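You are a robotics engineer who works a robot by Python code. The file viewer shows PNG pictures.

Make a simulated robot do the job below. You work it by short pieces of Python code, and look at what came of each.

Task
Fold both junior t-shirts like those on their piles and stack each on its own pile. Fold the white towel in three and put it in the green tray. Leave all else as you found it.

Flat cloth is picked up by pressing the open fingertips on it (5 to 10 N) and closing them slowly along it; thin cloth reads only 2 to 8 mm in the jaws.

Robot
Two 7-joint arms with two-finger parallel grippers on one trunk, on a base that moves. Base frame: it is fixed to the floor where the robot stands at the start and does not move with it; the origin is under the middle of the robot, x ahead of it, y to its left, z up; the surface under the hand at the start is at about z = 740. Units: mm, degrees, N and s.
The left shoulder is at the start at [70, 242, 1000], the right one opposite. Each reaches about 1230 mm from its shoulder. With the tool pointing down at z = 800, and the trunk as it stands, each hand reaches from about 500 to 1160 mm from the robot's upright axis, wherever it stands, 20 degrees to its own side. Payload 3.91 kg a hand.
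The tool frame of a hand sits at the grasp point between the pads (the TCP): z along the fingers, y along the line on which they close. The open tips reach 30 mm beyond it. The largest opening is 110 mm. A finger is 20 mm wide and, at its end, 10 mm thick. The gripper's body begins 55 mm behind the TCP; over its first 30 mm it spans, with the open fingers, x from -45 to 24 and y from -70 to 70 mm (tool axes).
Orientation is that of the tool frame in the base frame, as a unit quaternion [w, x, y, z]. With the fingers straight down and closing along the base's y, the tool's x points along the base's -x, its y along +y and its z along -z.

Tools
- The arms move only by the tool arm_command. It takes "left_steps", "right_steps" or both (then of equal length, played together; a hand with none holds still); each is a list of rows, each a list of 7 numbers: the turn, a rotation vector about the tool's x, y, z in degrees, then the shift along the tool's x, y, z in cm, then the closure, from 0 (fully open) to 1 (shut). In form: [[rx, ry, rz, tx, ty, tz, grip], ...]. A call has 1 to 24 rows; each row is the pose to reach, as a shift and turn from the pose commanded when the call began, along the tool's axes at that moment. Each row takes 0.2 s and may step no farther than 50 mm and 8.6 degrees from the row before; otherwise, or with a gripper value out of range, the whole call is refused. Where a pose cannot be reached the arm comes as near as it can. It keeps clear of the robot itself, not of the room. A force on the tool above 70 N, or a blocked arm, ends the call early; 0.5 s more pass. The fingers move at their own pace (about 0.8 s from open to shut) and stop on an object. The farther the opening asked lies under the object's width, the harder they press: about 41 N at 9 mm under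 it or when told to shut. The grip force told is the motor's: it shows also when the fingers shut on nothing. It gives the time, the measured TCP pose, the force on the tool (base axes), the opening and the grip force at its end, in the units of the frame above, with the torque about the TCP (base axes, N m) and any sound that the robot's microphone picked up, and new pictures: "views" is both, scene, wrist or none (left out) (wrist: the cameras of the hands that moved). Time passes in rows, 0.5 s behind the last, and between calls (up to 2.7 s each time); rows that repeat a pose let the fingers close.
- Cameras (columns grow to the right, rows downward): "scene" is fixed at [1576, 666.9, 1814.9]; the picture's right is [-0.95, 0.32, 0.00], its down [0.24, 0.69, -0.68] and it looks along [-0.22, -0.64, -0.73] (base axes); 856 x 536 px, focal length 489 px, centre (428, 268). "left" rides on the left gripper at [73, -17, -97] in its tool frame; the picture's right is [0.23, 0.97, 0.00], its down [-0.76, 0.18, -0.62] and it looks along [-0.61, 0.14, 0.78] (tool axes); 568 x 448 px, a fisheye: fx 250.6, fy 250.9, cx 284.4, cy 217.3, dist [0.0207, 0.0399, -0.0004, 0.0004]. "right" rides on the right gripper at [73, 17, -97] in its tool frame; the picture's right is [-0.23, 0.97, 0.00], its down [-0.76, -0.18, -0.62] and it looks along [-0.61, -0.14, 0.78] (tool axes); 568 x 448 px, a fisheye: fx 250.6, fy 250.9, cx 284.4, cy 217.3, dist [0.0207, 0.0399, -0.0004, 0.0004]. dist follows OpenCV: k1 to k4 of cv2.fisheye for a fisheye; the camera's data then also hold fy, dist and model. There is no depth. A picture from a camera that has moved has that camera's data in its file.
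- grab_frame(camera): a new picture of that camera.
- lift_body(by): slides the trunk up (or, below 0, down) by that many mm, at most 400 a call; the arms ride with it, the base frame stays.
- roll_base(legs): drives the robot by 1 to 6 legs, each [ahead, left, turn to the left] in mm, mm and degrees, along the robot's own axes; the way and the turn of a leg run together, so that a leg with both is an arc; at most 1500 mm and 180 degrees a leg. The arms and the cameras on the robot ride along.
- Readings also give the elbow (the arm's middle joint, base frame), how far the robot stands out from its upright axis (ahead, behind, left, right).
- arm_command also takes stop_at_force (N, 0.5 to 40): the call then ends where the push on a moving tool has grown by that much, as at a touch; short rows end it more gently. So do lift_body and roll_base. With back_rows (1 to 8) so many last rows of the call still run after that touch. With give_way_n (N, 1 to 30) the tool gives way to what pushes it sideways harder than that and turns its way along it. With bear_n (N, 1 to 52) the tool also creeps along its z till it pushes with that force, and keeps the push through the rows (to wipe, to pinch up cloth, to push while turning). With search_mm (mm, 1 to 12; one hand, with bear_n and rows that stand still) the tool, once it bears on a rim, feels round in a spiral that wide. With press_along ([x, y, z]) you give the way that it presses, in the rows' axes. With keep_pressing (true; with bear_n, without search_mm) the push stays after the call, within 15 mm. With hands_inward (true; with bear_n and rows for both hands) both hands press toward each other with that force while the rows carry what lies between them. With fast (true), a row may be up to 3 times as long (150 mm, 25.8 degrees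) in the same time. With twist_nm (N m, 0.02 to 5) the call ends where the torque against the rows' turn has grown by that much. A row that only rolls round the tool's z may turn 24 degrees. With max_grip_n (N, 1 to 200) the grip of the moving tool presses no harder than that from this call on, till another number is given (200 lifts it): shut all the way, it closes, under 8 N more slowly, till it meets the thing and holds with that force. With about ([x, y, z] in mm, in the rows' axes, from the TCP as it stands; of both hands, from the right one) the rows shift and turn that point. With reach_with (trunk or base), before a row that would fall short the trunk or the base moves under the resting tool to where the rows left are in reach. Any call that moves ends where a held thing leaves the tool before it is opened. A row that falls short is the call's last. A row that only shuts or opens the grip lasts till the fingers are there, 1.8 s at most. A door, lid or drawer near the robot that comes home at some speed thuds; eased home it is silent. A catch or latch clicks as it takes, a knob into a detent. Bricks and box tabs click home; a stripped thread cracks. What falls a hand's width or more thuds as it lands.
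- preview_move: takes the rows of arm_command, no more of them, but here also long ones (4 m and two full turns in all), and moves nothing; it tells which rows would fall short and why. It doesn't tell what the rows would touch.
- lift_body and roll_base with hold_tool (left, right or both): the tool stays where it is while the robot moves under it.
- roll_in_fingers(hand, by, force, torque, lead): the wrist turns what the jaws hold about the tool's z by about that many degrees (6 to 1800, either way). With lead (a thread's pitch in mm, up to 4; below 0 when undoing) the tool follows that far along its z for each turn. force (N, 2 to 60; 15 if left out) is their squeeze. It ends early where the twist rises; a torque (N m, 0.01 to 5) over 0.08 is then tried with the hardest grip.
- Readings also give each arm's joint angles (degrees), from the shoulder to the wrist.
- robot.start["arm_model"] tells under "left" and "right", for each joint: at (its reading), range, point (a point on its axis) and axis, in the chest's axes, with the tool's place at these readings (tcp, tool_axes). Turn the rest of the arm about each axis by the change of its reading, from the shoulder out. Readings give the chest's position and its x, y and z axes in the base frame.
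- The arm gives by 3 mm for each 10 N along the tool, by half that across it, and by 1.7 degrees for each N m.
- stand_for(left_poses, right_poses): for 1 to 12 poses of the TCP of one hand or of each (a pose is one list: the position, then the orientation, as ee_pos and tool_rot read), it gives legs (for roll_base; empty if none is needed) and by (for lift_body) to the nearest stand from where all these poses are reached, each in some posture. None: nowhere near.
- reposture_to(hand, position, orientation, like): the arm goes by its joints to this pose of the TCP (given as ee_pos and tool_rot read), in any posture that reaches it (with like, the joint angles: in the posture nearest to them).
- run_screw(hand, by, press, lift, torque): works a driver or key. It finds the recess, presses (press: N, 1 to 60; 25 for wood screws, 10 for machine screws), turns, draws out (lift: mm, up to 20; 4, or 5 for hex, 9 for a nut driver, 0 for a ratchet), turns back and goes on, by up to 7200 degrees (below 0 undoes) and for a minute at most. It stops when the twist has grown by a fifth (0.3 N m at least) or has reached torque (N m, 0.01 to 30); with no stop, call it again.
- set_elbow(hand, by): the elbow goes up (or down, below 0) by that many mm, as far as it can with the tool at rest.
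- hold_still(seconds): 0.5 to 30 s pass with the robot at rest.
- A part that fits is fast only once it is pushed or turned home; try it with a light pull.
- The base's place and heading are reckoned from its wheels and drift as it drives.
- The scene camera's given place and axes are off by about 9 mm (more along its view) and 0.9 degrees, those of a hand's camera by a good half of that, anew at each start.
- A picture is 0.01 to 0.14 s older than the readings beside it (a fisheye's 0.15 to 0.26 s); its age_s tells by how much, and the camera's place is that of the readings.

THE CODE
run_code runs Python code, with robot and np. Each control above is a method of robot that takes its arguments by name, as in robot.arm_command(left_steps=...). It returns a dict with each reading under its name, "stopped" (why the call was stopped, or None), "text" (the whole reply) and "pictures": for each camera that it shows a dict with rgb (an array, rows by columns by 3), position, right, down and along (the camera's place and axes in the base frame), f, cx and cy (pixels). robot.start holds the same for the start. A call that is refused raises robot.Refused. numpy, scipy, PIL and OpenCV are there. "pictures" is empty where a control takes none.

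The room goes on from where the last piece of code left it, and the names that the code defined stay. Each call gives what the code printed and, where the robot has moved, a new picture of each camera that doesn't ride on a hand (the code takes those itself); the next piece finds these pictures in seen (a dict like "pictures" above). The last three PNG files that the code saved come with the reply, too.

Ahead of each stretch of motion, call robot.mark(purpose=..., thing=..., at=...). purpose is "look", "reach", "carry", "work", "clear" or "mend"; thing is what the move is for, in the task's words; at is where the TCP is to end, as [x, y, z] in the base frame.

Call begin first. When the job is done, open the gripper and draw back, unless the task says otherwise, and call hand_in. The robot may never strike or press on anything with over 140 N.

Request:
begin()

```text
The code runs in /workdir/runs/start0.
time_s: 0.0
left_ee_pos: [665.0, 288.7, 987.9]
left_tool_rot: [-0.001, 0.0, 1.0, 0.0]
left_contact_force: [0.0, 0.0, 0.0]
left_wrist_torque: [0.0, 0.0, 0.0]
left_grip_width: 109.9
left_grip_force: 0.1
left_joint angles: [110.7, 59.0, -93.7, 116.1, 105.4, -97.6, 57.8]
left_elbow: [362.0, 687.0, 1107.0]
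right_ee_pos: [826.6, -246.4, 918.7]
right_tool_rot: [-0.001, 0.0, 1.0, -0.001]
right_contact_force: [0.0, 0.0, 0.0]
right_wrist_torque: [0.0, 0.0, 0.0]
right_grip_width: 109.9
right_grip_force: 0.1
right_joint angles: [97.0, 45.7, -87.2, 95.4, 95.2, -97.0, 50.2]
right_elbow: [471.0, -603.0, 1051.0]
trunk travel left (down, up): [-445.0, 495.0]
robot x, y, heading: [1.5, -1.2, -0.1]
stands out: [890.0, 270.0, 770.0, 690.0]
chest position: [9.5, 0.6, 998.9]
chest axes: [[1.0, -0.0001, -0.0095], [0.0001, 1.0, -0.0006], [0.0095, 0.0006, 1.0]]
at 0 s; pictures: scene
```

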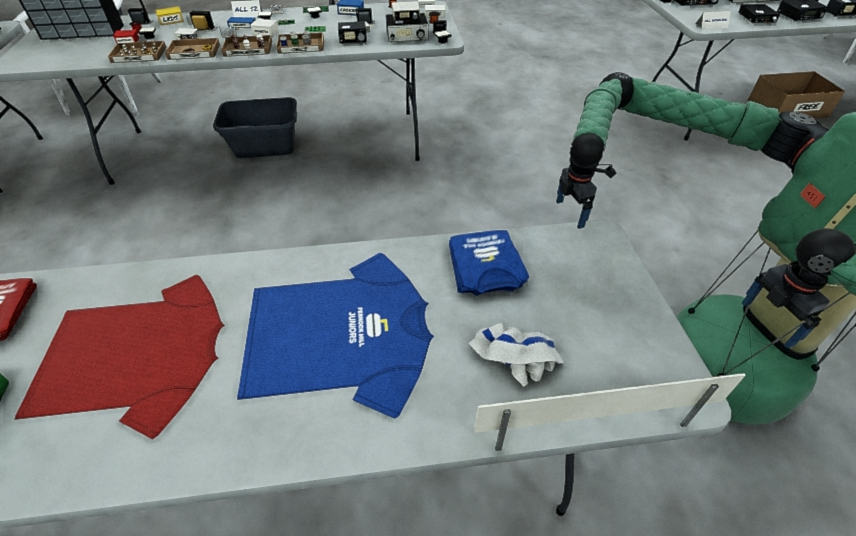

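```python
from PIL import Image
import json
print(robot.start.keys())
print(robot.start['arm_model'])
def save(p,name,s=1):
    im=Image.fromarray(p['rgb'])
    if s!=1: im=im.resize((int(im.width*s),int(im.height*s)),Image.LANCZOS)
    im.save(name)
P={}
for c in ['scene','left','right']:
    r=robot.grab_frame(camera=c)
    P[c]=r['pictures'][c]
    print({k:v for k,v in P[c].items() if k!='rgb'})
    save(P[c],c+'.png',2)
```

```text
dict_keys(['stopped', 'text', 'time_s', 'left_ee_pos', 'left_tool_rot', 'left_contact_force', 'left_wrist_torque', 'left_grip_width', 'left_grip_force', 'left_joint angles', 'left_elbow', 'right_ee_pos', 'right_tool_rot', 'right_contact_force', 'right_wrist_torque', 'right_grip_width', 'right_grip_force', 'right_joint angles', 'right_elbow', 'trunk travel left (down, up)', 'robot x, y, heading', 'stands out', 'chest position', 'chest axes', 'pictures', 'arm_model'])
{'left': {'at': [110.67, 58.95, -93.74, 116.09, 105.36, -97.62, 57.83], 'range': [[-66.0, 170.0], [-23.0, 147.0], [-147.0, 147.0], [2.0, 144.0], [-164.0, 164.0], [-115.0, 115.0], [-172.0, 172.0]], 'point': [[60.5, 155.3, 1.4], [60.5, 241.9, 1.5], [138.5, 380.9, 31.8], [351.0, 686.1, 111.9], [464.4, 572.2, 144.6], [642.8, 287.4, 192.4], [643.7, 287.5, 137.4]], 'axis': [[0.0, -1.0, -0.0006], [-0.3619, -0.0005, 0.9322], [-0.4808, -0.8566, -0.1871], [0.309, 0.0342, -0.9505], [-0.5255, 0.8391, -0.1407], [-0.8462, -0.5326, -0.0156], [-0.0176, -0.0013, 0.9998]], 'slides': [False, False, False, False, False, False, False], 'tcp': [646.1, 287.6, 2.4], 'tool_axes': [[-0.9998, -0.0002, -0.0176], [-0.0002, 1.0, 0.0013], [0.0176, 0.0013, -0.9998]]}, 'right': {'at': [96.97, 45.65, -87.23, 95.4, 95.21, -96.96, 50.16], 'range': [[-66.0, 170.0], [-23.0, 147.0], [-147.0, 147.0], [2.0, 144.0],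 [-164.0, 164.0], [-115.0, 115.0], [-172.0, 172.0]], 'point': [[60.5, -156.4, 1.2], [60.5, -243.1, 1.2], [172.9, -359.1, 15.9], [461.3, -603.9, 55.7], [590.6, -506.1, 80.7], [805.6, -247.3, 125.6], [806.6, -247.4, 70.7]], 'axis': [[0.0, -1.0, -0.0006], [0.1308, 0.0006, -0.9914], [0.693, -0.7152, 0.091], [-0.1649, -0.0343, 0.9857], [0.6335, 0.7623, 0.1325], [0.7678, -0.6405, 0.0141], [0.0181, -0.0003, -0.9998]], 'slides': [False, False, False, False, False, False, False], 'tcp': [809.1, -247.4, -64.3], 'tool_axes': [[-0.9998, -0.0001, -0.0181], [-0.0001, 1.0, -0.0003], [0.0181, -0.0003, -0.9998]]}}
{'position': array([1576. ,  666.9, 1814.9]), 'right': array([-0.9457,  0.3249,  0.    ]), 'down': array([ 0.2387,  0.6949, -0.6783]), 'along': array([-0.2204, -0.6415, -0.7347]), 'f': 489.4, 'cx': 428.0, 'cy': 268.0, 'age_s': 0.049}
{'position': array([ 592.1,  272.1, 1085.6]), 'right': array([-2.276e-01,  9.737e-01,  5.000e-04]), 'down': array([0.762 , 0.1778, 0.6228]), 'along': array([ 0.6063,  0.1421, -0.7825]), 'f': 250.6, 'cx': 284.4, 'cy': 217.3, 'fy': 250.9, 'dist': array([ 0.0207,  0.0399, -0.0004,  0.0004]), 'model': 'fisheye', 'age_s': 0.21}
{'position': array([ 753.8, -228.3, 1015.5]), 'right': array([ 0.227 ,  0.9739, -0.0013]), 'down': array([ 0.7618, -0.1767,  0.6234]), 'along': array([ 0.6068, -0.1425, -0.782 ]), 'f': 250.6, 'cx': 284.4, 'cy': 217.3, 'fy': 250.9, 'dist': array([ 0.0207,  0.0399, -0.0004,  0.0004]), 'model': 'fisheye', 'age_s': 0.232}
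at 0 s; pictures: scene.png, left.png, right.png
```

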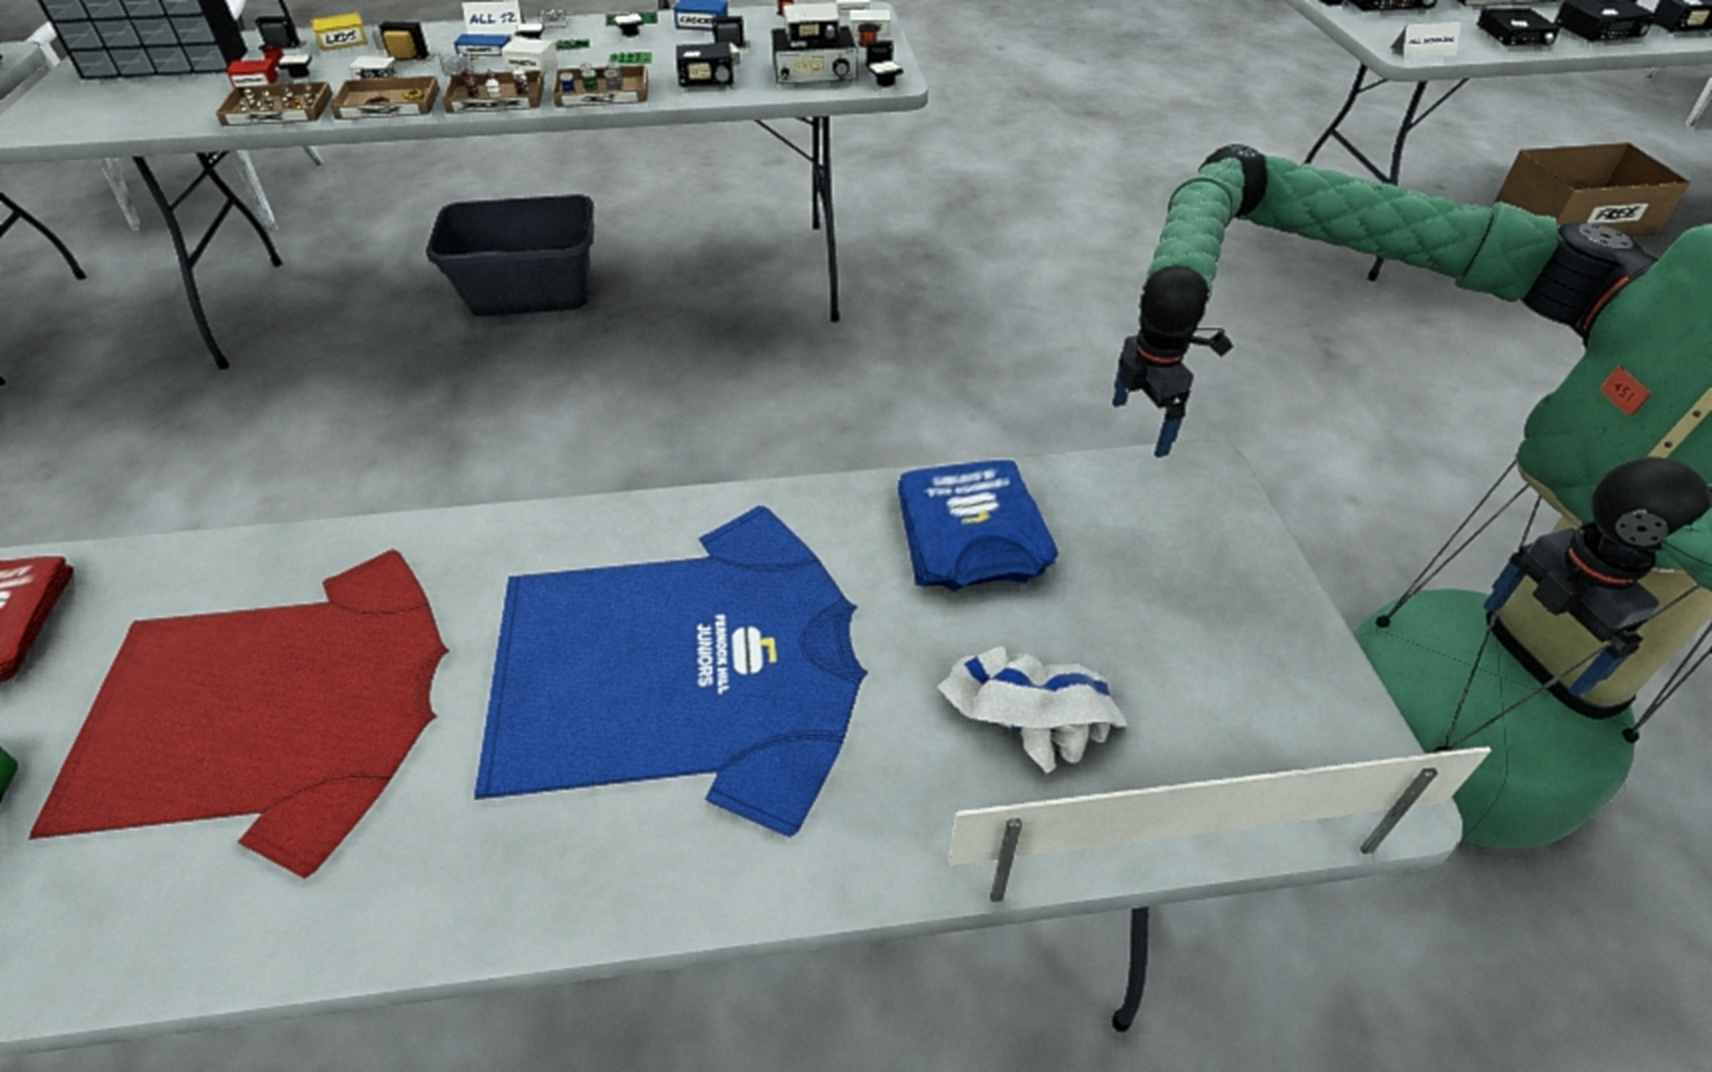

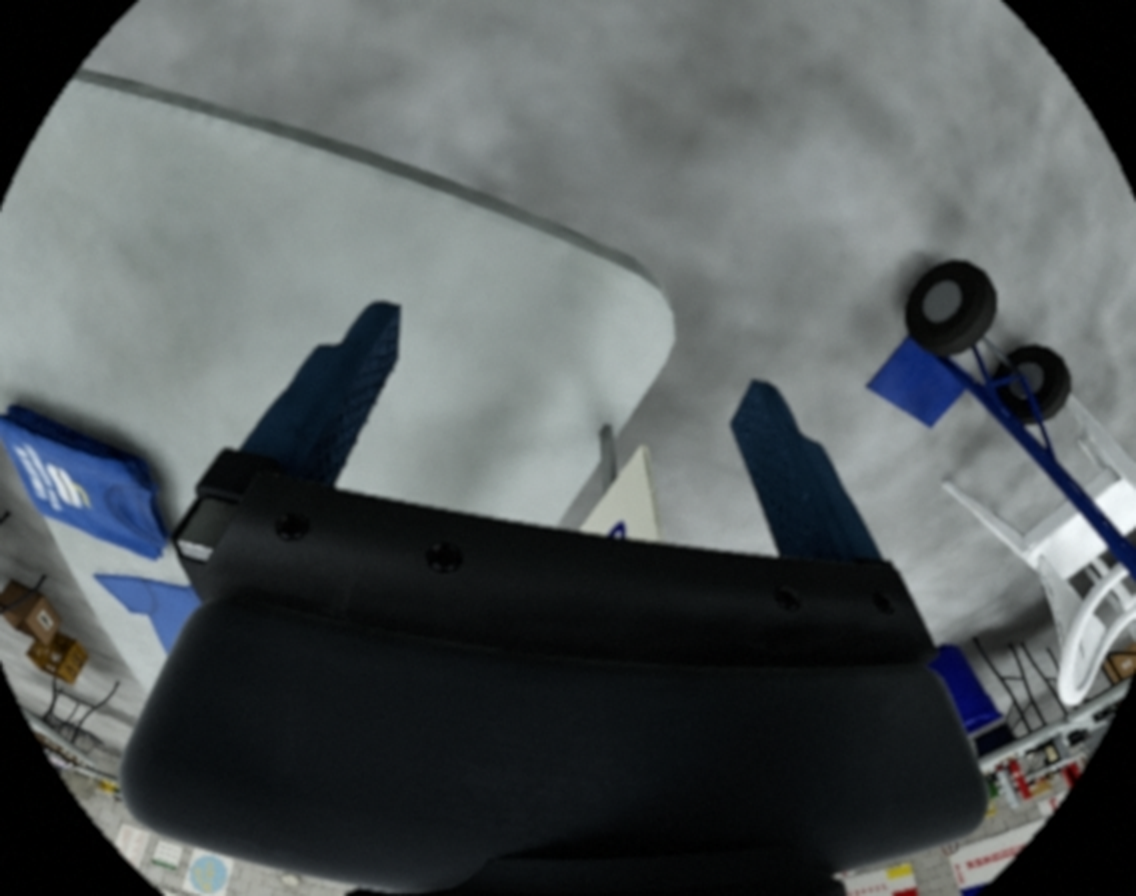

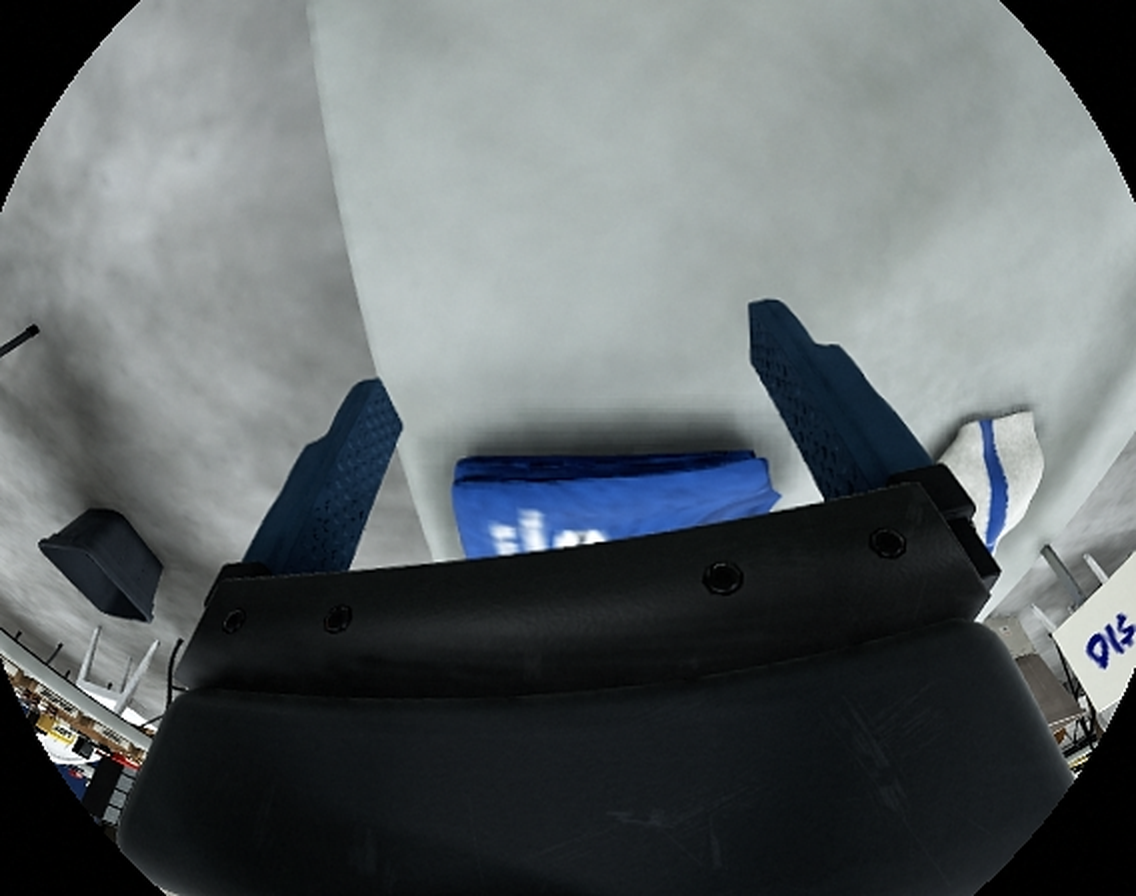

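```python
import cv2
from scipy.spatial.transform import Rotation as Rot
def proj(p,X):
    X=np.asarray(X,float); d=X-p['position']
    x=d@p['right']; y=d@p['down']; z=d@p['along']
    if p.get('model')=='fisheye':
        r=np.hypot(x,y); th=np.arctan2(r,z); k=p['dist']
        thd=th*(1+k[0]*th**2+k[1]*th**4+k[2]*th**6+k[3]*th**8)
        s=thd/np.maximum(r,1e-9)
        u=p['cx']+p['f']*x*s; v=p['cy']+p['fy']*y*s
        u=np.where(th>1.4,-1e4,u)
        return np.stack([u,v],-1)
    z=np.where(z<1,1e-3,z)
    return np.stack([p['cx']+p['f']*x/z,p['cy']+p['f']*y/z],-1)
def ray(p,u,v):
    if p.get('model')=='fisheye':
        a=(u-p['cx'])/p['f']; b=(v-p['cy'])/p['fy']; thd=np.hypot(a,b); k=p['dist']; th=thd
        for i in range(30):
            f=th*(1+k[0]*th**2+k[1]*th**4+k[2]*th**6+k[3]*th**8)-thd
            df=1+3*k[0]*th**2+5*k[1]*th**4+7*k[2]*th**6+9*k[3]*th**8
            th-=f/df
        s=np.sin(th)/max(thd,1e-9)
        d=a*s*p['right']+b*s*p['down']+np.cos(th)*p['along']
    else:
        d=(u-p['cx'])/p['f']*p['right']+(v-p['cy'])/p['f']*p['down']+p['along']
    return d/np.linalg.norm(d)
def bp(p,u,v,z=740):
    d=ray(p,u,v); t=(z-p['position'][2])/d[2]; return p['position']+t*d
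def ortho(p,x0,x1,y0,y1,z=740,s=1.0,name=None,grid=100,marks=None):
    # picture: columns = +x to the right, rows = -y downward (y up)
    xs=np.arange(x0,x1,1/s); ys=np.arange(y1,y0,-1/s)
    X,Y=np.meshgrid(xs,ys)
    uv=proj(p,np.stack([X,Y,np.full_like(X,z)],-1)).astype(np.float32)
    im=cv2.remap(p['rgb'],uv[...,0],uv[...,1],cv2.INTER_CUBIC)
    raw=im.copy()
    if grid:
        ov=im.copy()
        for gx in range(int(np.ceil(x0/grid))*grid,int(x1),grid):
            c=int((gx-x0)*s); cv2.line(ov,(c,0),(c,im.shape[0]),(255,255,0),1)
        for gy in range(int(np.ceil(y0/grid))*grid,int(y1),grid):
            c=int((y1-gy)*s); cv2.line(ov,(0,c),(im.shape[1],c),(255,255,0),1)
        im=cv2.addWeighted(ov,0.35,im,0.65,0)
        for gx in range(int(np.ceil(x0/grid))*grid,int(x1),grid):
            c=int((gx-x0)*s); cv2.putText(im,str(gx),(c+2,12),0,0.4,(255,0,255),1)
        for gy in range(int(np.ceil(y0/grid))*grid,int(y1),grid):
            c=int((y1-gy)*s); cv2.putText(im,str(gy),(2,c-2),0,0.4,(255,0,255),1)
    if marks is not None:
        for m in marks:
            cv2.drawMarker(im,(int((m[0]-x0)*s),int((y1-m[1])*s)),(0,255,0),cv2.MARKER_CROSS,12,1)
    if name: Image.fromarray(im).save(name)
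    return raw
S0=P['scene']
ortho(S0,300,3100,-1100,700,s=0.6,name='o.png')
def crop(p,u0,v0,u1,v1,s,name):
    Image.fromarray(p['rgb'][v0:v1,u0:u1]).resize((int((u1-u0)*s),int((v1-v0)*s)),Image.LANCZOS).save(name)
crop(S0,430,215,590,400,6,'c1.png')
crop(S0,0,250,130,440,6,'c2.png')
```

```text
at 0 s; pictures: o.png, c1.png, c2.png
```

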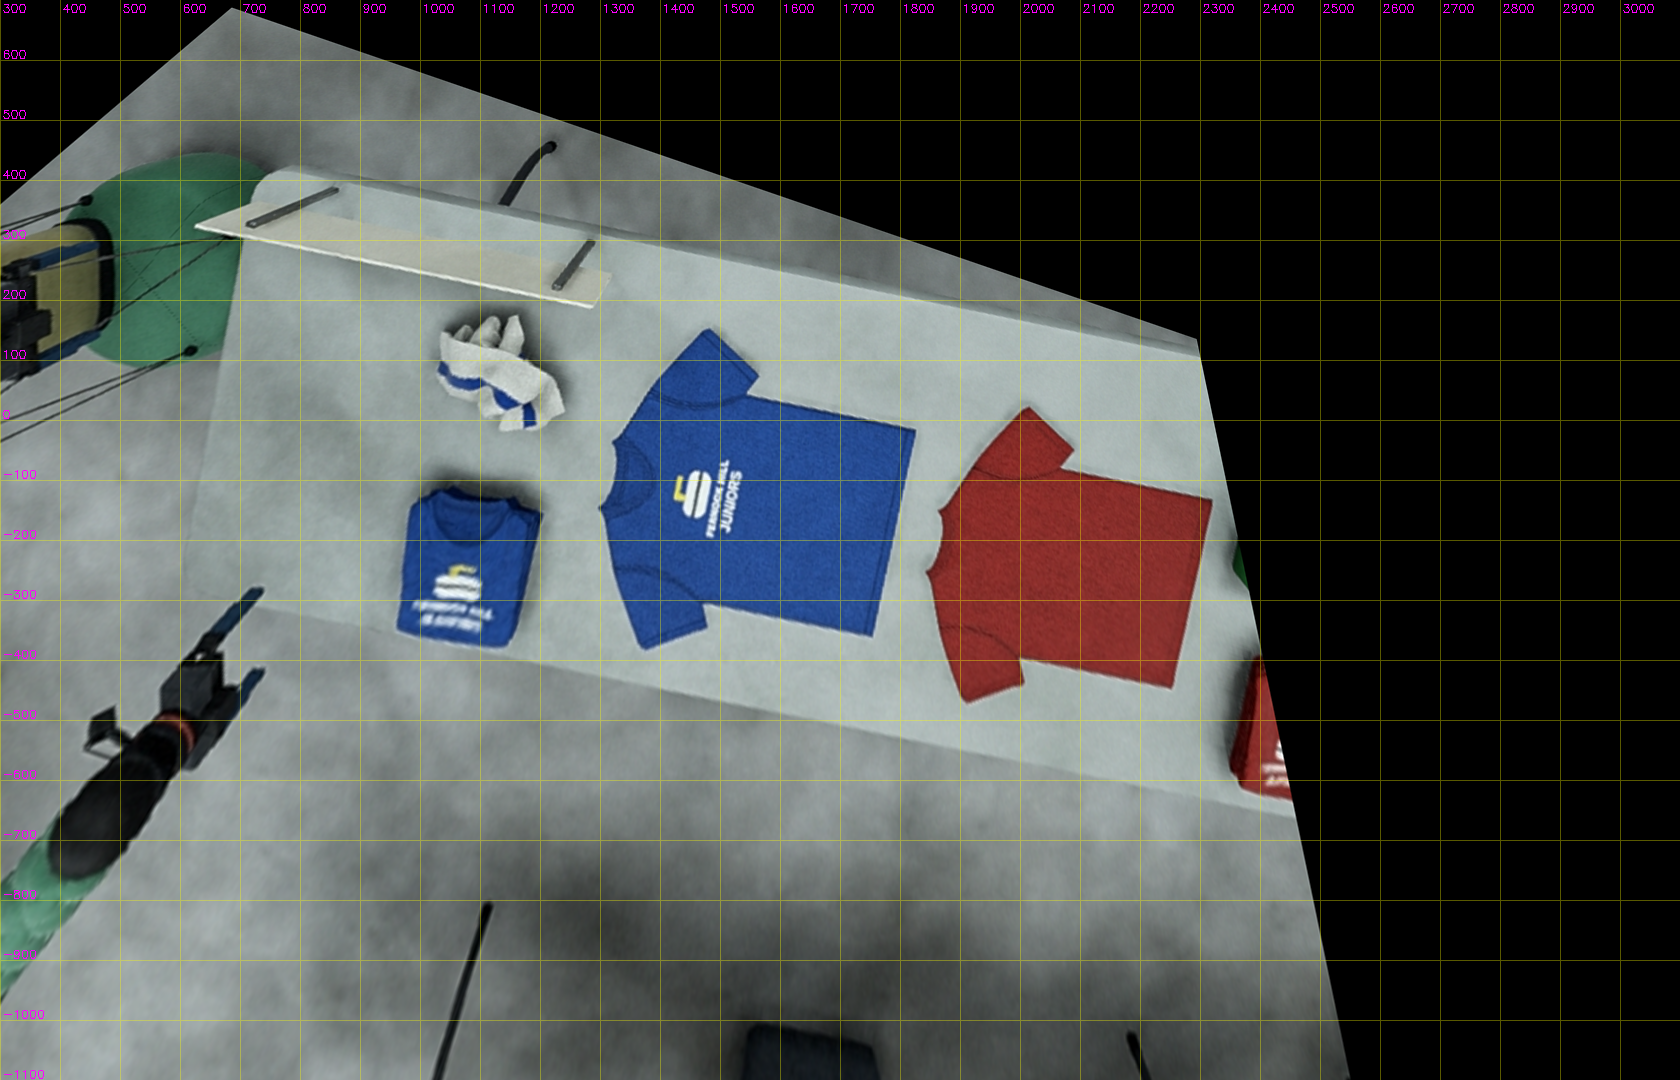

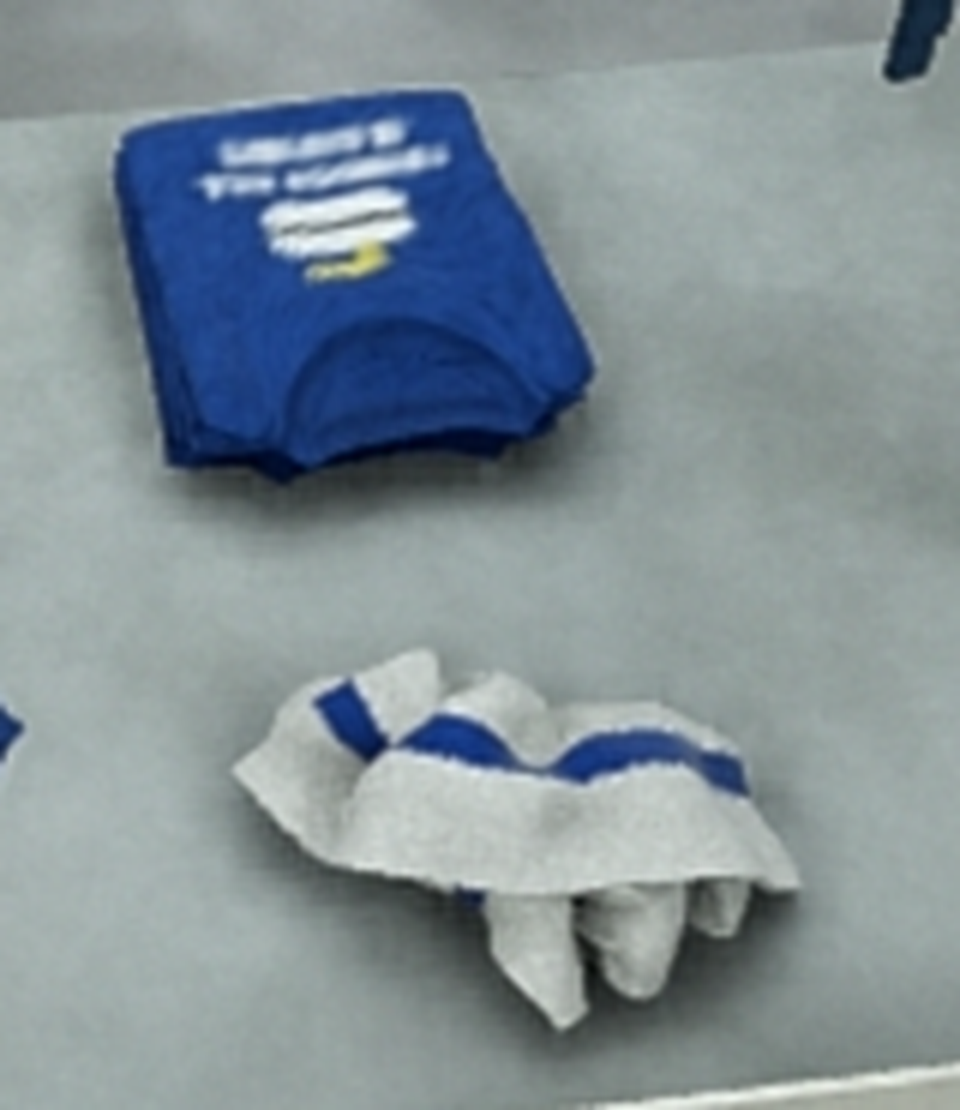

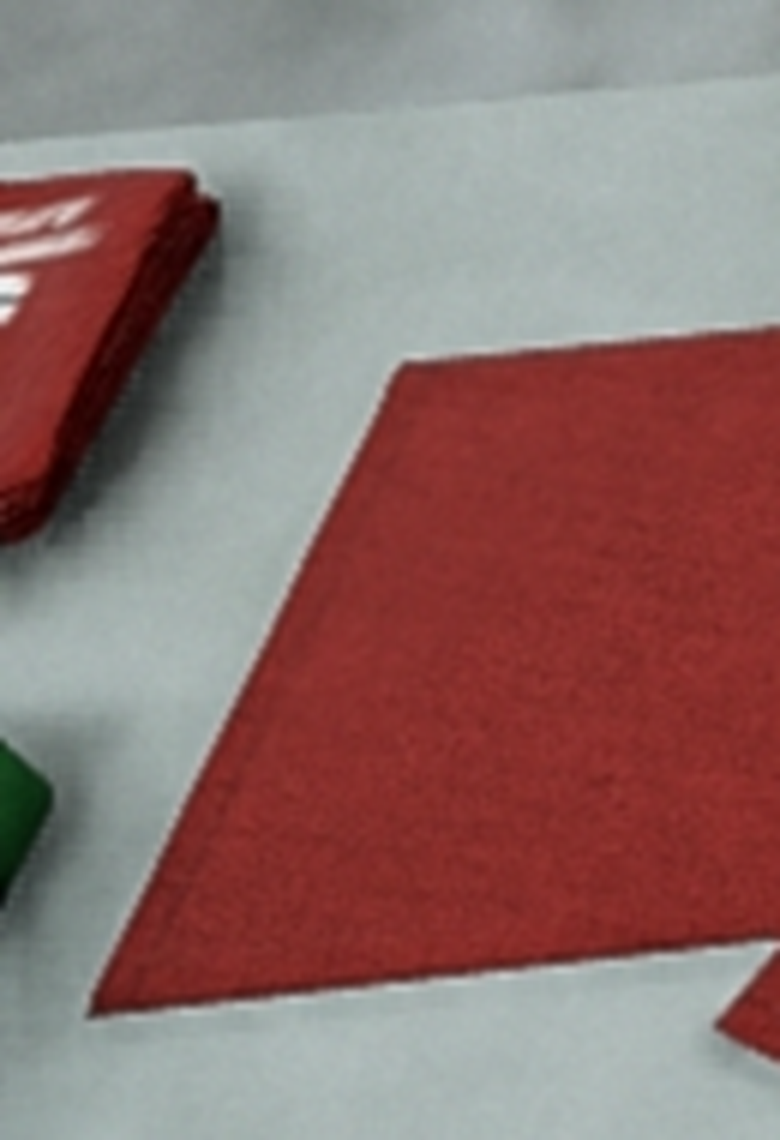

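```python
for n,(u,v) in dict(front1=(5,272),front2=(590,221),back1=(0,519),back2=(715,427),end1=(625,235),end2=(728,405),oth1=(0,80),oth2=(460,52),t3a=(690,38),t3b=(850,33)).items():
    print(n,bp(S0,u,v).round())
for n,(u,v) in dict(bin1=(236,157),bin2=(293,152),leg=(417,160),leg2=(111,183),box=(770,118),box2=(835,116),tleg=(560,513),base1=(678,320),base2=(760,424),base3=(720,296),base4=(816,385)).items():
    print(n,bp(S0,u,v,0).round())
ortho(S0,-1200,3100,-2800,700,z=0,s=0.3,name='o.png',grid=500)
# finger tips check
im=S0['rgb'].copy()
im=cv2.resize(im,None,fx=4,fy=4,interpolation=cv2.INTER_CUBIC)
for h in ['left','right']:
    p=np.array(robot.start[h+'_ee_pos'])
    for s in (-1,1):
        uv=proj(S0,p+[0,s*60,-30]); print(h,uv)
        cv2.drawMarker(im,tuple(((uv+0.5)*4-0.5).astype(int)),(255,0,0),cv2.MARKER_CROSS,10,1)
Image.fromarray(im[500:1500,2100:3424]).save('c1.png')
```

```text
front1 [2446. -664.  740.]
front2 [ 683. -297.  740.]
back1 [2300.  102.  740.]
back2 [791. 413. 740.]
end1 [ 613. -203.  740.]
end2 [723. 379. 740.]
oth1 [ 2743. -2037.   740.]
oth2 [  619. -1622.   740.]
t3a [ -592. -1385.   740.]
t3b [-1448. -1160.   740.]
bin1 [ 1877. -2228.     0.]
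bin2 [ 1525. -2166.     0.]
leg [  795. -1822.     0.]
leg2 [ 2608. -2195.     0.]
box [-1712. -1495.    -0.]
box2 [-2168. -1367.     0.]
tleg [975. 319.   0.]
base1 [  50. -237.    0.]
base2 [ 76. 286.   0.]
base3 [-233. -290.    0.]
base4 [-272.  226.    0.]
left [744.64319256 294.12808037]
left [786.6479492  335.51953189]
right [558.66559756 192.43145324]
right [579.58343836 217.5512268 ]
at 0 s; pictures: o.png, c1.png
```

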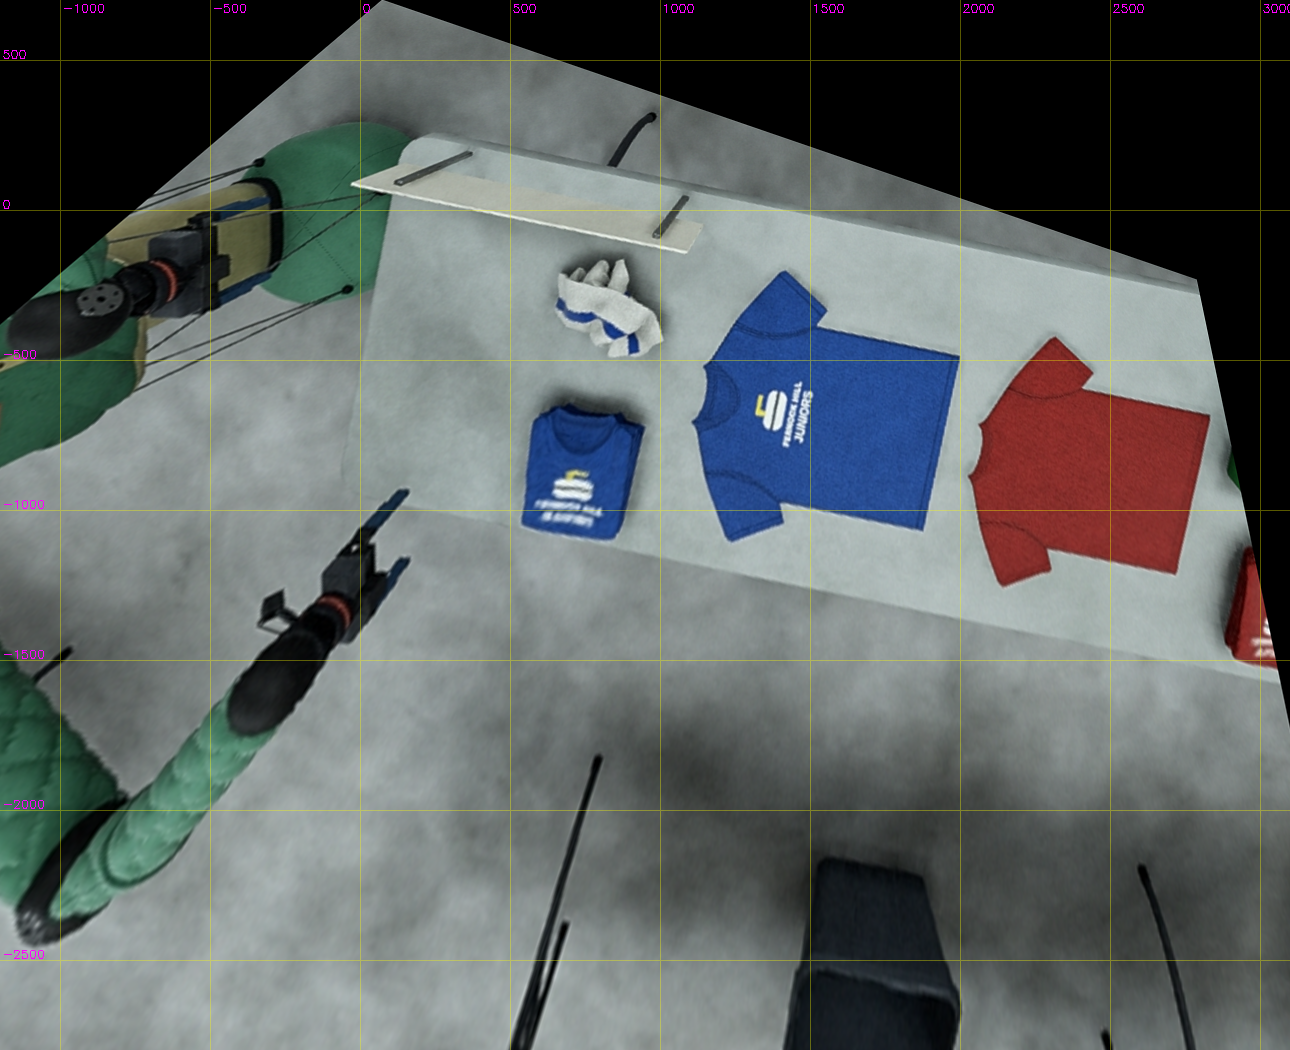

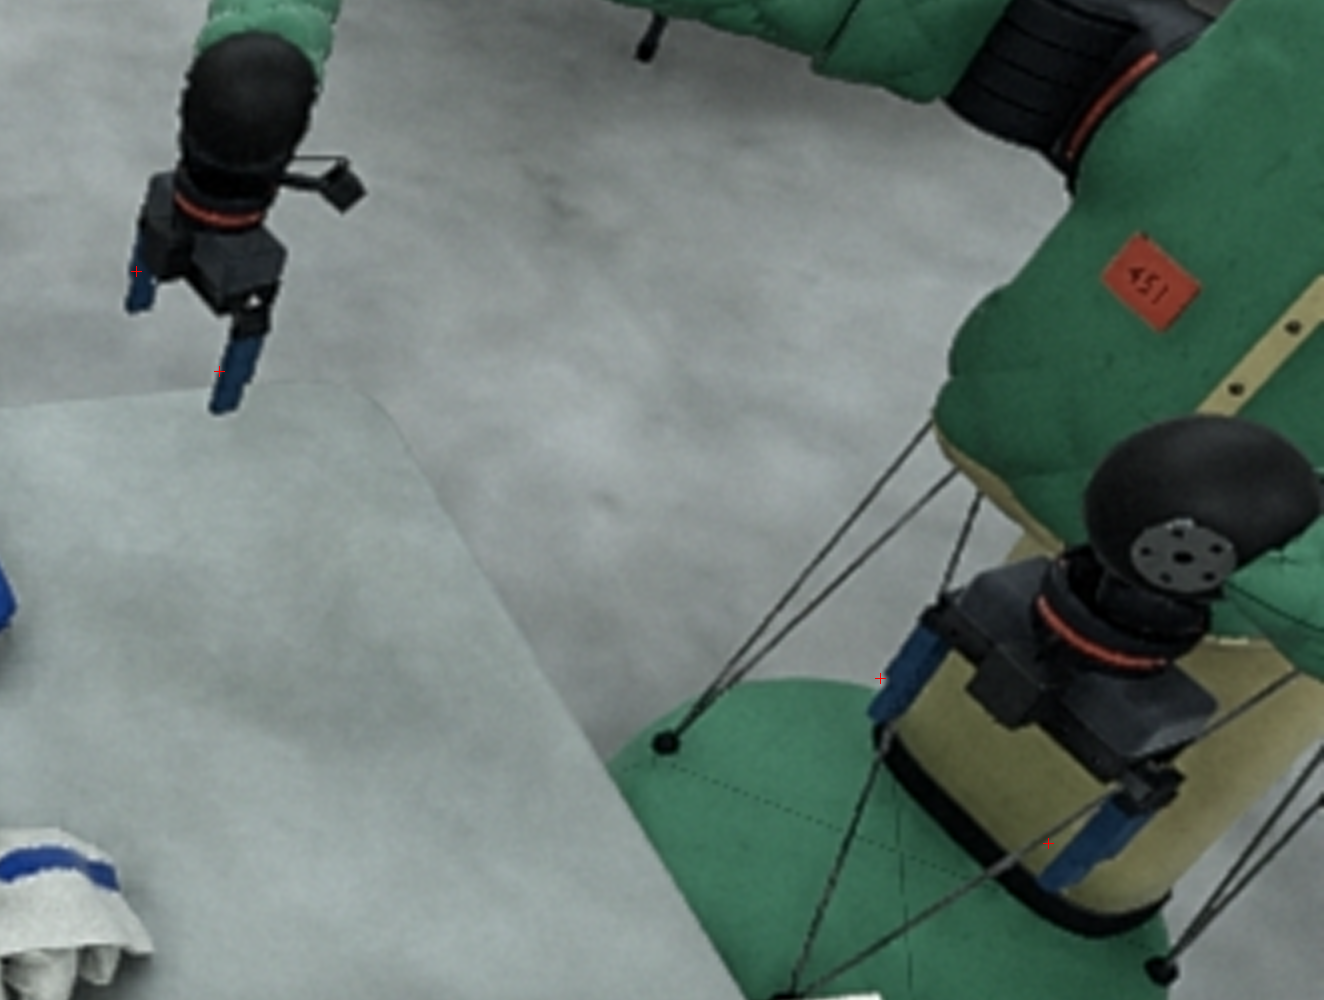

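```python
from scipy.optimize import least_squares
def adj(p,x):
    q=dict(p); R=Rot.from_rotvec(np.radians(x[3:6])).as_matrix()
    q['position']=p['position']+x[:3]
    for k in ('right','down','along'): q[k]=R@p[k]
    return q
obs=[]
for h,s,(a,b) in [('right',-1,(138,310)),('right',1,(224,412)),('left',-1,(876,720)),('left',1,(1048,890))]:
    obs.append((np.array(robot.start[h+'_ee_pos'])+[0,s*60,-30],np.array([(a+2100.5)/4-.5,(b+500.5)/4-.5])))
def res(x):
    q=adj(S0,x); r=[(proj(q,X)-uv)/0.7 for X,uv in obs]
    return np.concatenate(r+[x[:3]/7,x[3:]/0.7])
sol=least_squares(res,np.zeros(6)); print(sol.x.round(2),res(sol.x).round(1))
XS=sol.x; SC=adj(S0,XS)
pts={}
for n,(u,v) in dict(front1=(5,272),front2=(590,221),back1=(0,519),back2=(715,427),end1=(625,235),end2=(728,405),oth1=(0,80),oth2=(460,52)).items():
    pts[n]=bp(SC,u,v); print(n,pts[n].round())
for a,b in (('front2','front1'),('back2','back1'),('oth2','oth1'),('end1','end2')):
    d=pts[b]-pts[a]; print(np.degrees(np.arctan2(d[1],d[0])))
```

```text
[ 0.99  0.74  5.74 -0.74  0.5   0.35] [ 0.2  0.  -0.9 -0.4  1.   0.7 -0.4 -0.4  0.1  0.1  0.8 -1.1  0.7  0.5]
front1 [2458. -691.  740.]
front2 [ 658. -340.  740.]
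back1 [2299.   89.  740.]
back2 [772. 392. 740.]
end1 [ 587. -243.  740.]
end2 [703. 356. 740.]
oth1 [ 2785. -2120.   740.]
oth2 [  584. -1738.   740.]
-11.032905815595337
-11.192337137631439
-9.866783442786758
79.00373099195892
at 0 s; pictures: none, as the robot has not moved
```

```python
TH=-11.05
RT=Rot.from_euler('z',TH,degrees=True).as_matrix()
OT=RT@np.array([623,-208,0.])
def T2B(p): return np.asarray(p,float)@RT.T+OT
def B2T(p): return (np.asarray(p,float)-OT)@RT
def camT(p):
    q=dict(p); q['position']=B2T(p['position'])
    for k in ('right','down','along'): q[k]=RT.T@p[k]
    return q
SCT=camT(SC)   # scene camera in table frame (fixed)
def scene(pic=None):
    q=dict(SCT); q['rgb']=(pic or robot.grab_frame(camera='scene')['pictures']['scene'])['rgb']; return q
# average several frames for less grain
acc=np.mean([robot.grab_frame(camera='scene')['pictures']['scene']['rgb'].astype(float) for i in range(6)],0).astype(np.uint8)
SA=dict(SCT); SA['rgb']=acc
ortho(SA,1200,2000,-50,780,s=1.3,name='o.png',grid=50)
ortho(SA,250,1300,-50,780,s=1.3,name='o2.png',grid=50)
print(B2T([0,0,0]),B2T(pts['oth1']),B2T(pts['oth2']))
```

```text
[-623.  208.    0.] [ 2516.92945183 -1339.27138417   740.        ] [  283.68394885 -1385.39674932   740.        ]
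at 0 s; pictures: o.png, o2.png
```

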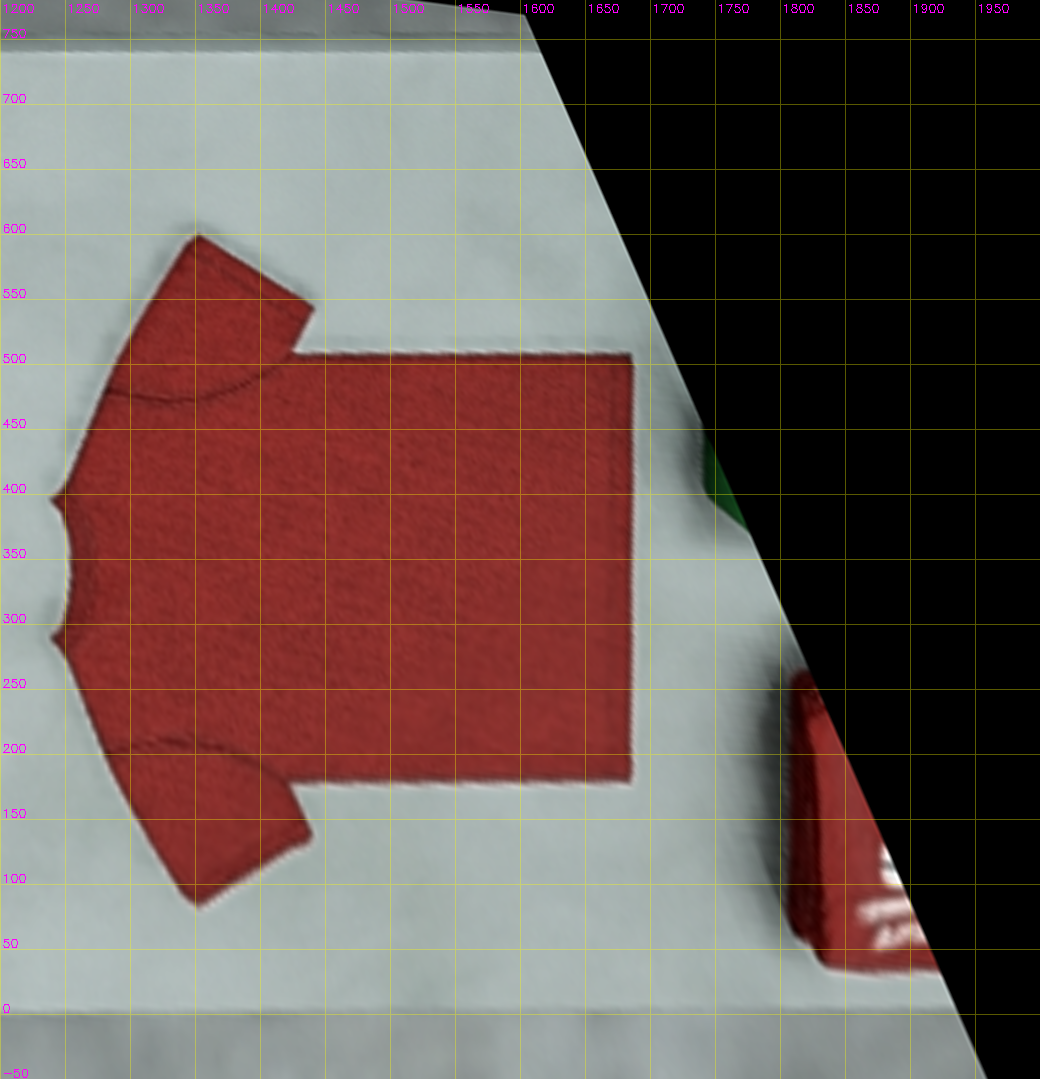

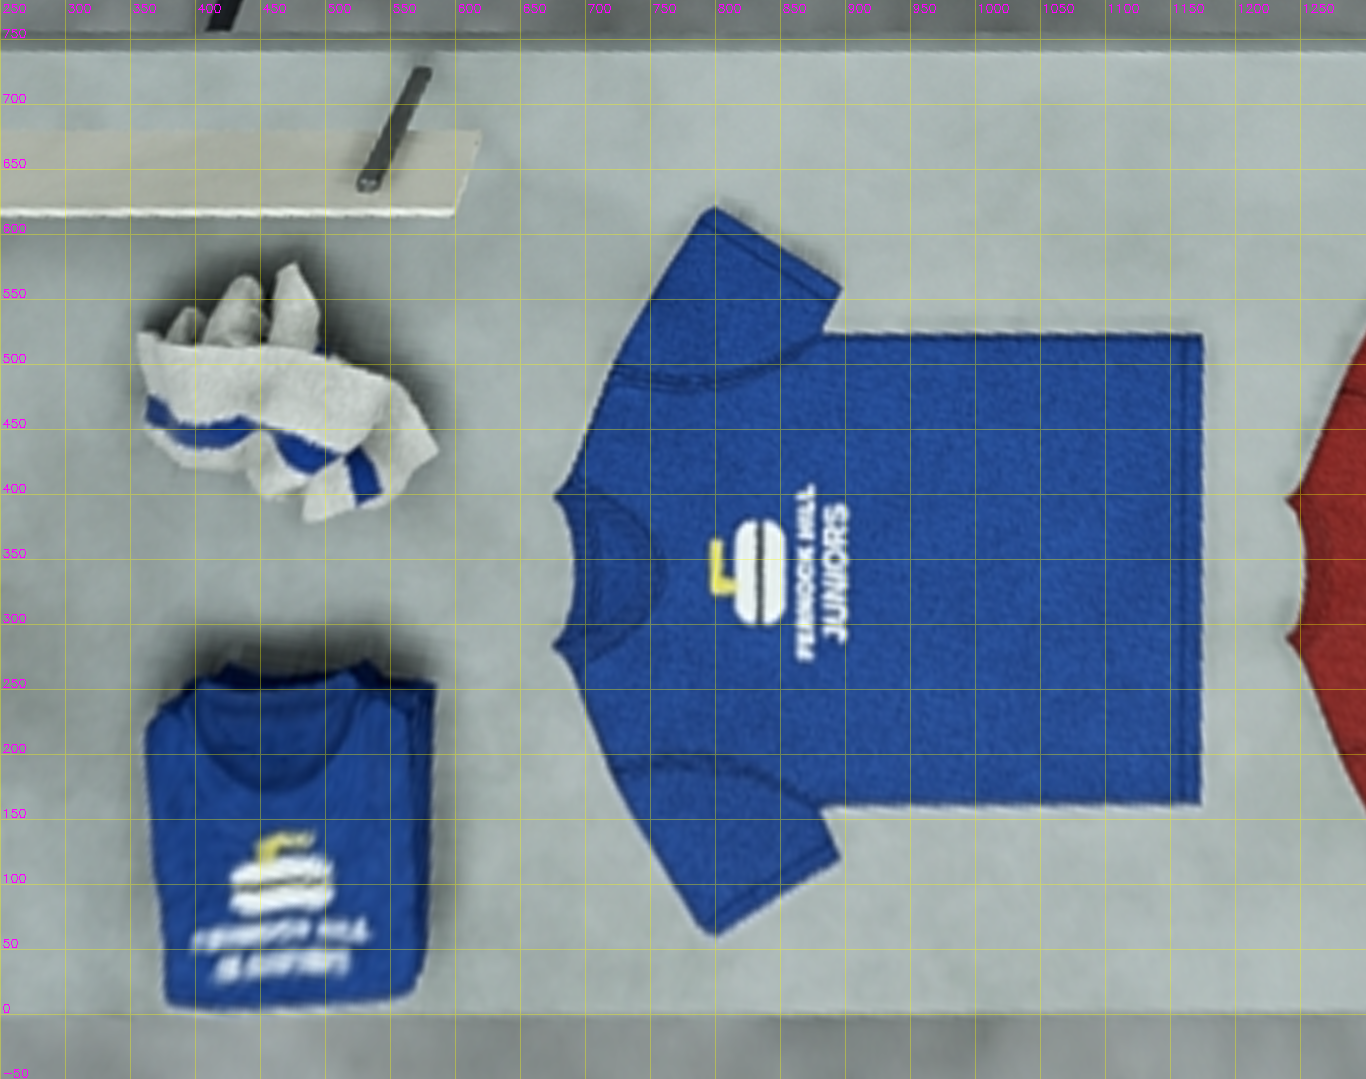

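```python
AM=robot.start['arm_model']
def fk(h,q,full=False):
    m=AM[h]; R=np.eye(3); t=np.zeros(3); pts=[]
    for i in range(7):
        a=np.array(m['axis'][i]); a=a/np.linalg.norm(a); p=np.array(m['point'][i])
        pts.append(R@p+t)
        Ri=Rot.from_rotvec(a*np.radians(q[i]-m['at'][i])).as_matrix()
        t=R@(p-Ri@p)+t; R=R@Ri
    P_=R@np.array(m['tcp'])+t; Rt=R@np.array(m['tool_axes']).T
    return (P_,Rt,pts) if full else (P_,Rt)
def ik(h,p,R,q0):
    lo,hi=np.array(AM[h]['range']).T
    q0=np.clip(q0,lo+2.1,hi-2.1)
    def f(q):
        P_,Rt=fk(h,q)
        return np.concatenate([P_-p,np.degrees(Rot.from_matrix(Rt@R.T).as_rotvec())*5,(q-q0)*0.02])
    s=least_squares(f,q0,bounds=(lo+2,hi-2)); return s.x,np.linalg.norm(s.fun[:6])
def ori(psi,lean=0,ldir=0):
    # hand straight down, its forward side toward psi (table frame); then its back end leans by 'lean' toward ldir
    R=Rot.from_euler('z',psi,degrees=True).as_matrix()@np.diag([-1.,1,-1])
    ax=np.array([-np.sin(np.radians(ldir)),np.cos(np.radians(ldir)),0])
    return Rot.from_rotvec(ax*np.radians(lean)).as_matrix()@R
def chk(h,stand,zc,poses,q0=None):
    q=np.array(q0 if q0 is not None else AM[h]['at'],float)
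    Rb=Rot.from_euler('z',stand[2],degrees=True).as_matrix(); c=np.array([stand[0],stand[1],zc])+Rb@[9,0,0]
    for p,R in poses:
        q,e=ik(h,Rb.T@(np.array(p)-c),Rb.T@R,q)
        el=Rb@fk(h,q,True)[2][3]+c
        print(h,np.round(p),'err %.1f'%e,q.round(),'elbow',el.round())
st=(1570,-450,90)
for zc in (1000,1200):
  print(zc)
  chk('left',st,zc,[((1380,120,770),ori(0)),((1380,380,775),ori(0,35,90)),((1380,570,770),ori(0)),((1380,300,775),ori(0,35,-90)),((1830,260,820),ori(90))])
  chk('right',st,zc,[((1670,200,770),ori(180)),((1670,310,775),ori(180,35,90)),((1670,490,770),ori(180)),((1670,380,775),ori(180,35,-90)),((1970,260,820),ori(90))])
```

```text
1000
left [1380  120  770] err 0.0 [  96.   54. -103.  130.   88.  -82.  -14.] elbow [ 910.  -37. 1031.]
left [1380  380  775] err 0.0 [  88.   32.  -96.   74.  115. -109.  -45.] elbow [1073.   98.  987.]
left [1380  570  770] err 0.0 [ 91.  24. -98.  56.  95. -84. -58.] elbow [1146.  130. 1007.]
left [1380  300  775] err 0.0 [ 84.  52. -92. 121.  50. -75. -15.] elbow [927. -18. 968.]
left [1830  260  820] err 0.0 [ 82.   2. -80.  86.  82. -99.  82.] elbow [1345.  158.  940.]
right [1670  200  770] err 0.0 [ 88.  42. -93. 118.  87. -87. -14.] elbow [2146.   47.  988.]
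right [1670  310  775] err 0.0 [  83.   31.  -88.   85.  114. -108.  -31.] elbow [2056.  101.  951.]
right [1670  490  770] err 0.0 [ 88.  25. -92.  72.  90. -87. -43.] elbow [2011.  124.  987.]
right [1670  380  775] err 0.0 [ 84.  39. -91. 108.  51. -76. -16.] elbow [2124.   61.  957.]
right [1970  260  820] err 0.0 [ 86.  66. -85. 110.  89. -92.  44.] elbow [2290. -124.  990.]
1200
left [1380  120  770] err 0.0 [  86.   49. -116.  124.   71.  -68.  -11.] elbow [ 939.   -5. 1162.]
left [1380  380  775] err 0.0 [  78.   28. -100.   66.  108.  -99.  -52.] elbow [1107.  103. 1094.]
left [1380  570  770] err 0.0 [  80.   19. -102.   47.   93.  -73.  -61.] elbow [1184.  133. 1106.]
left [1380  300  775] err 0.0 [ 67.  49. -93. 113.  33. -67. -12.] elbow [ 946.  -27. 1051.]
left [1830  260  820] err 0.0 [  58.   -0.  -71.   82.   55. -102.   73.] elbow [1367.   87.  929.]
right [1670  200  770] err 0.0 [  79.   39. -105.  112.   74.  -73.  -13.] elbow [2124.   55. 1113.]
right [1670  310  775] err 0.0 [ 74.  27. -95.  78. 106. -97. -39.] elbow [2029.   98. 1066.]
right [1670  490  770] err 0.0 [ 78.  22. -98.  66.  85. -75. -45.] elbow [1983.  123. 1094.]
right [1670  380  775] err 0.0 [ 71.  36. -95. 101.  36. -67. -12.] elbow [2104.   51. 1050.]
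right [1970  260  820] err 0.0 [ 69.  63. -85. 106.  77. -80.  43.] elbow [2280. -121. 1108.]
at 0 s; pictures: none, as the robot has not moved
```

```python
LAST=robot.start
def upd(r):
    global LAST
    LAST=r; return r
def baseT():
    x,y,h=LAST['robot x, y, heading']; p=B2T([x,y,0]); return np.array([p[0],p[1],h-TH])
def leg(a,b):
    th=np.radians(b[2]-a[2]); c,s=np.cos(np.radians(a[2])),np.sin(np.radians(a[2]))
    d=np.array([[c,s],[-s,c]])@(np.array(b[:2])-np.array(a[:2]))
    if abs(th)>1e-4:
        V=np.array([[np.sin(th),-(1-np.cos(th))],[1-np.cos(th),np.sin(th)]])/th; d=np.linalg.solve(V,d)
    return [float(d[0]),float(d[1]),float(np.degrees(th))]
def poseT(h,r=None):
    r=r or LAST; q=r[h+'_tool_rot']
    return B2T(r[h+'_ee_pos']),RT.T@Rot.from_quat([q[1],q[2],q[3],q[0]]).as_matrix()
def show(r=None):
    r=r or LAST
    print('t',r['time_s'],'stopped',r['stopped'],'base',baseT().round(1),'chest z',r['chest position'][2])
    for h in ('left','right'):
        p,R=poseT(h,r); print(' ',h,p.round(1),'z',R[:,2].round(2),'fwd',(-R[:,0]).round(2),'F',r[h+'_contact_force'],'w',r[h+'_grip_width'],'gf',r[h+'_grip_force'],'q',np.round(r[h+'_joint angles']),'el',B2T(r[h+'_elbow']).round())
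def mark(purpose,thing,at): robot.mark(purpose=purpose,thing=thing,at=[float(round(x)) for x in T2B(at)])
def cam(h): return camT(robot.grab_frame(camera=h)['pictures'][h])
a=baseT(); b=(-330,-500,40)
l=leg(a,b); print(a,l)
mark('reach','red junior t-shirt',(1280,215,988))
r=upd(robot.roll_base(legs=[l])); show(); print(r['text'])
```

```text
[-621.29781089  207.10974597   10.95      ] [-41.6085176072519, -771.8931553622358, 29.05]
t 4.2 stopped None base [-332.5 -503.1   39.2] chest z 999.0
  left [8.000e-01 1.377e+02 9.885e+02] z [-0.  0. -1.] fwd [ 0.77  0.63 -0.  ] F [-0.2, -0.1, -0.5] w 109.9 gf 0.0 q [111.  59. -94. 116. 105. -98.  58.] el [-486.  255. 1107.]
  right [ 465.3 -173.9  918.6] z [-0. -0. -1.] fwd [ 0.77  0.63 -0.  ] F [-0.2, -0.4, 0.1] w 109.9 gf 0.1 q [ 97.  46. -87.  95.  95. -97.  50.] el [ 415. -673. 1051.]
time_s: 4.2
left_ee_pos: [598.8, -188.6, 988.5]
left_tool_rot: [-0.001, -0.244, 0.97, 0.001]
left_contact_force: [-0.2, -0.1, -0.5]
left_wrist_torque: [0.0, -0.04, 0.0]
left_grip_width: 109.9
left_grip_force: 0.0
left_joint angles: [110.7, 59.0, -93.7, 116.1, 105.4, -97.6, 57.8]
left_elbow: [143.0, 20.0, 1107.0]
right_ee_pos: [994.9, -583.4, 918.6]
right_tool_rot: [-0.001, -0.244, 0.97, 0.0]
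right_contact_force: [-0.2, -0.4, 0.1]
right_wrist_torque: [0.05, -0.03, 0.0]
right_grip_width: 109.9
right_grip_force: 0.1
right_joint angles: [97.0, 45.6, -87.2, 95.4, 95.2, -97.0, 50.1]
right_elbow: [850.0, -1064.0, 1051.0]
trunk travel left (down, up): [-445.0, 495.0]
robot x, y, heading: [148.8, -753.6, 28.2]
stands out: [890.0, 270.0, 770.0, 690.0]
chest position: [158.1, -752.7, 999.0]
chest axes: [[0.8808, 0.4733, -0.0092], [-0.4734, 0.8809, 0.0008], [0.0085, 0.0036, 1.0]]
at 4 s; pictures: scene
```

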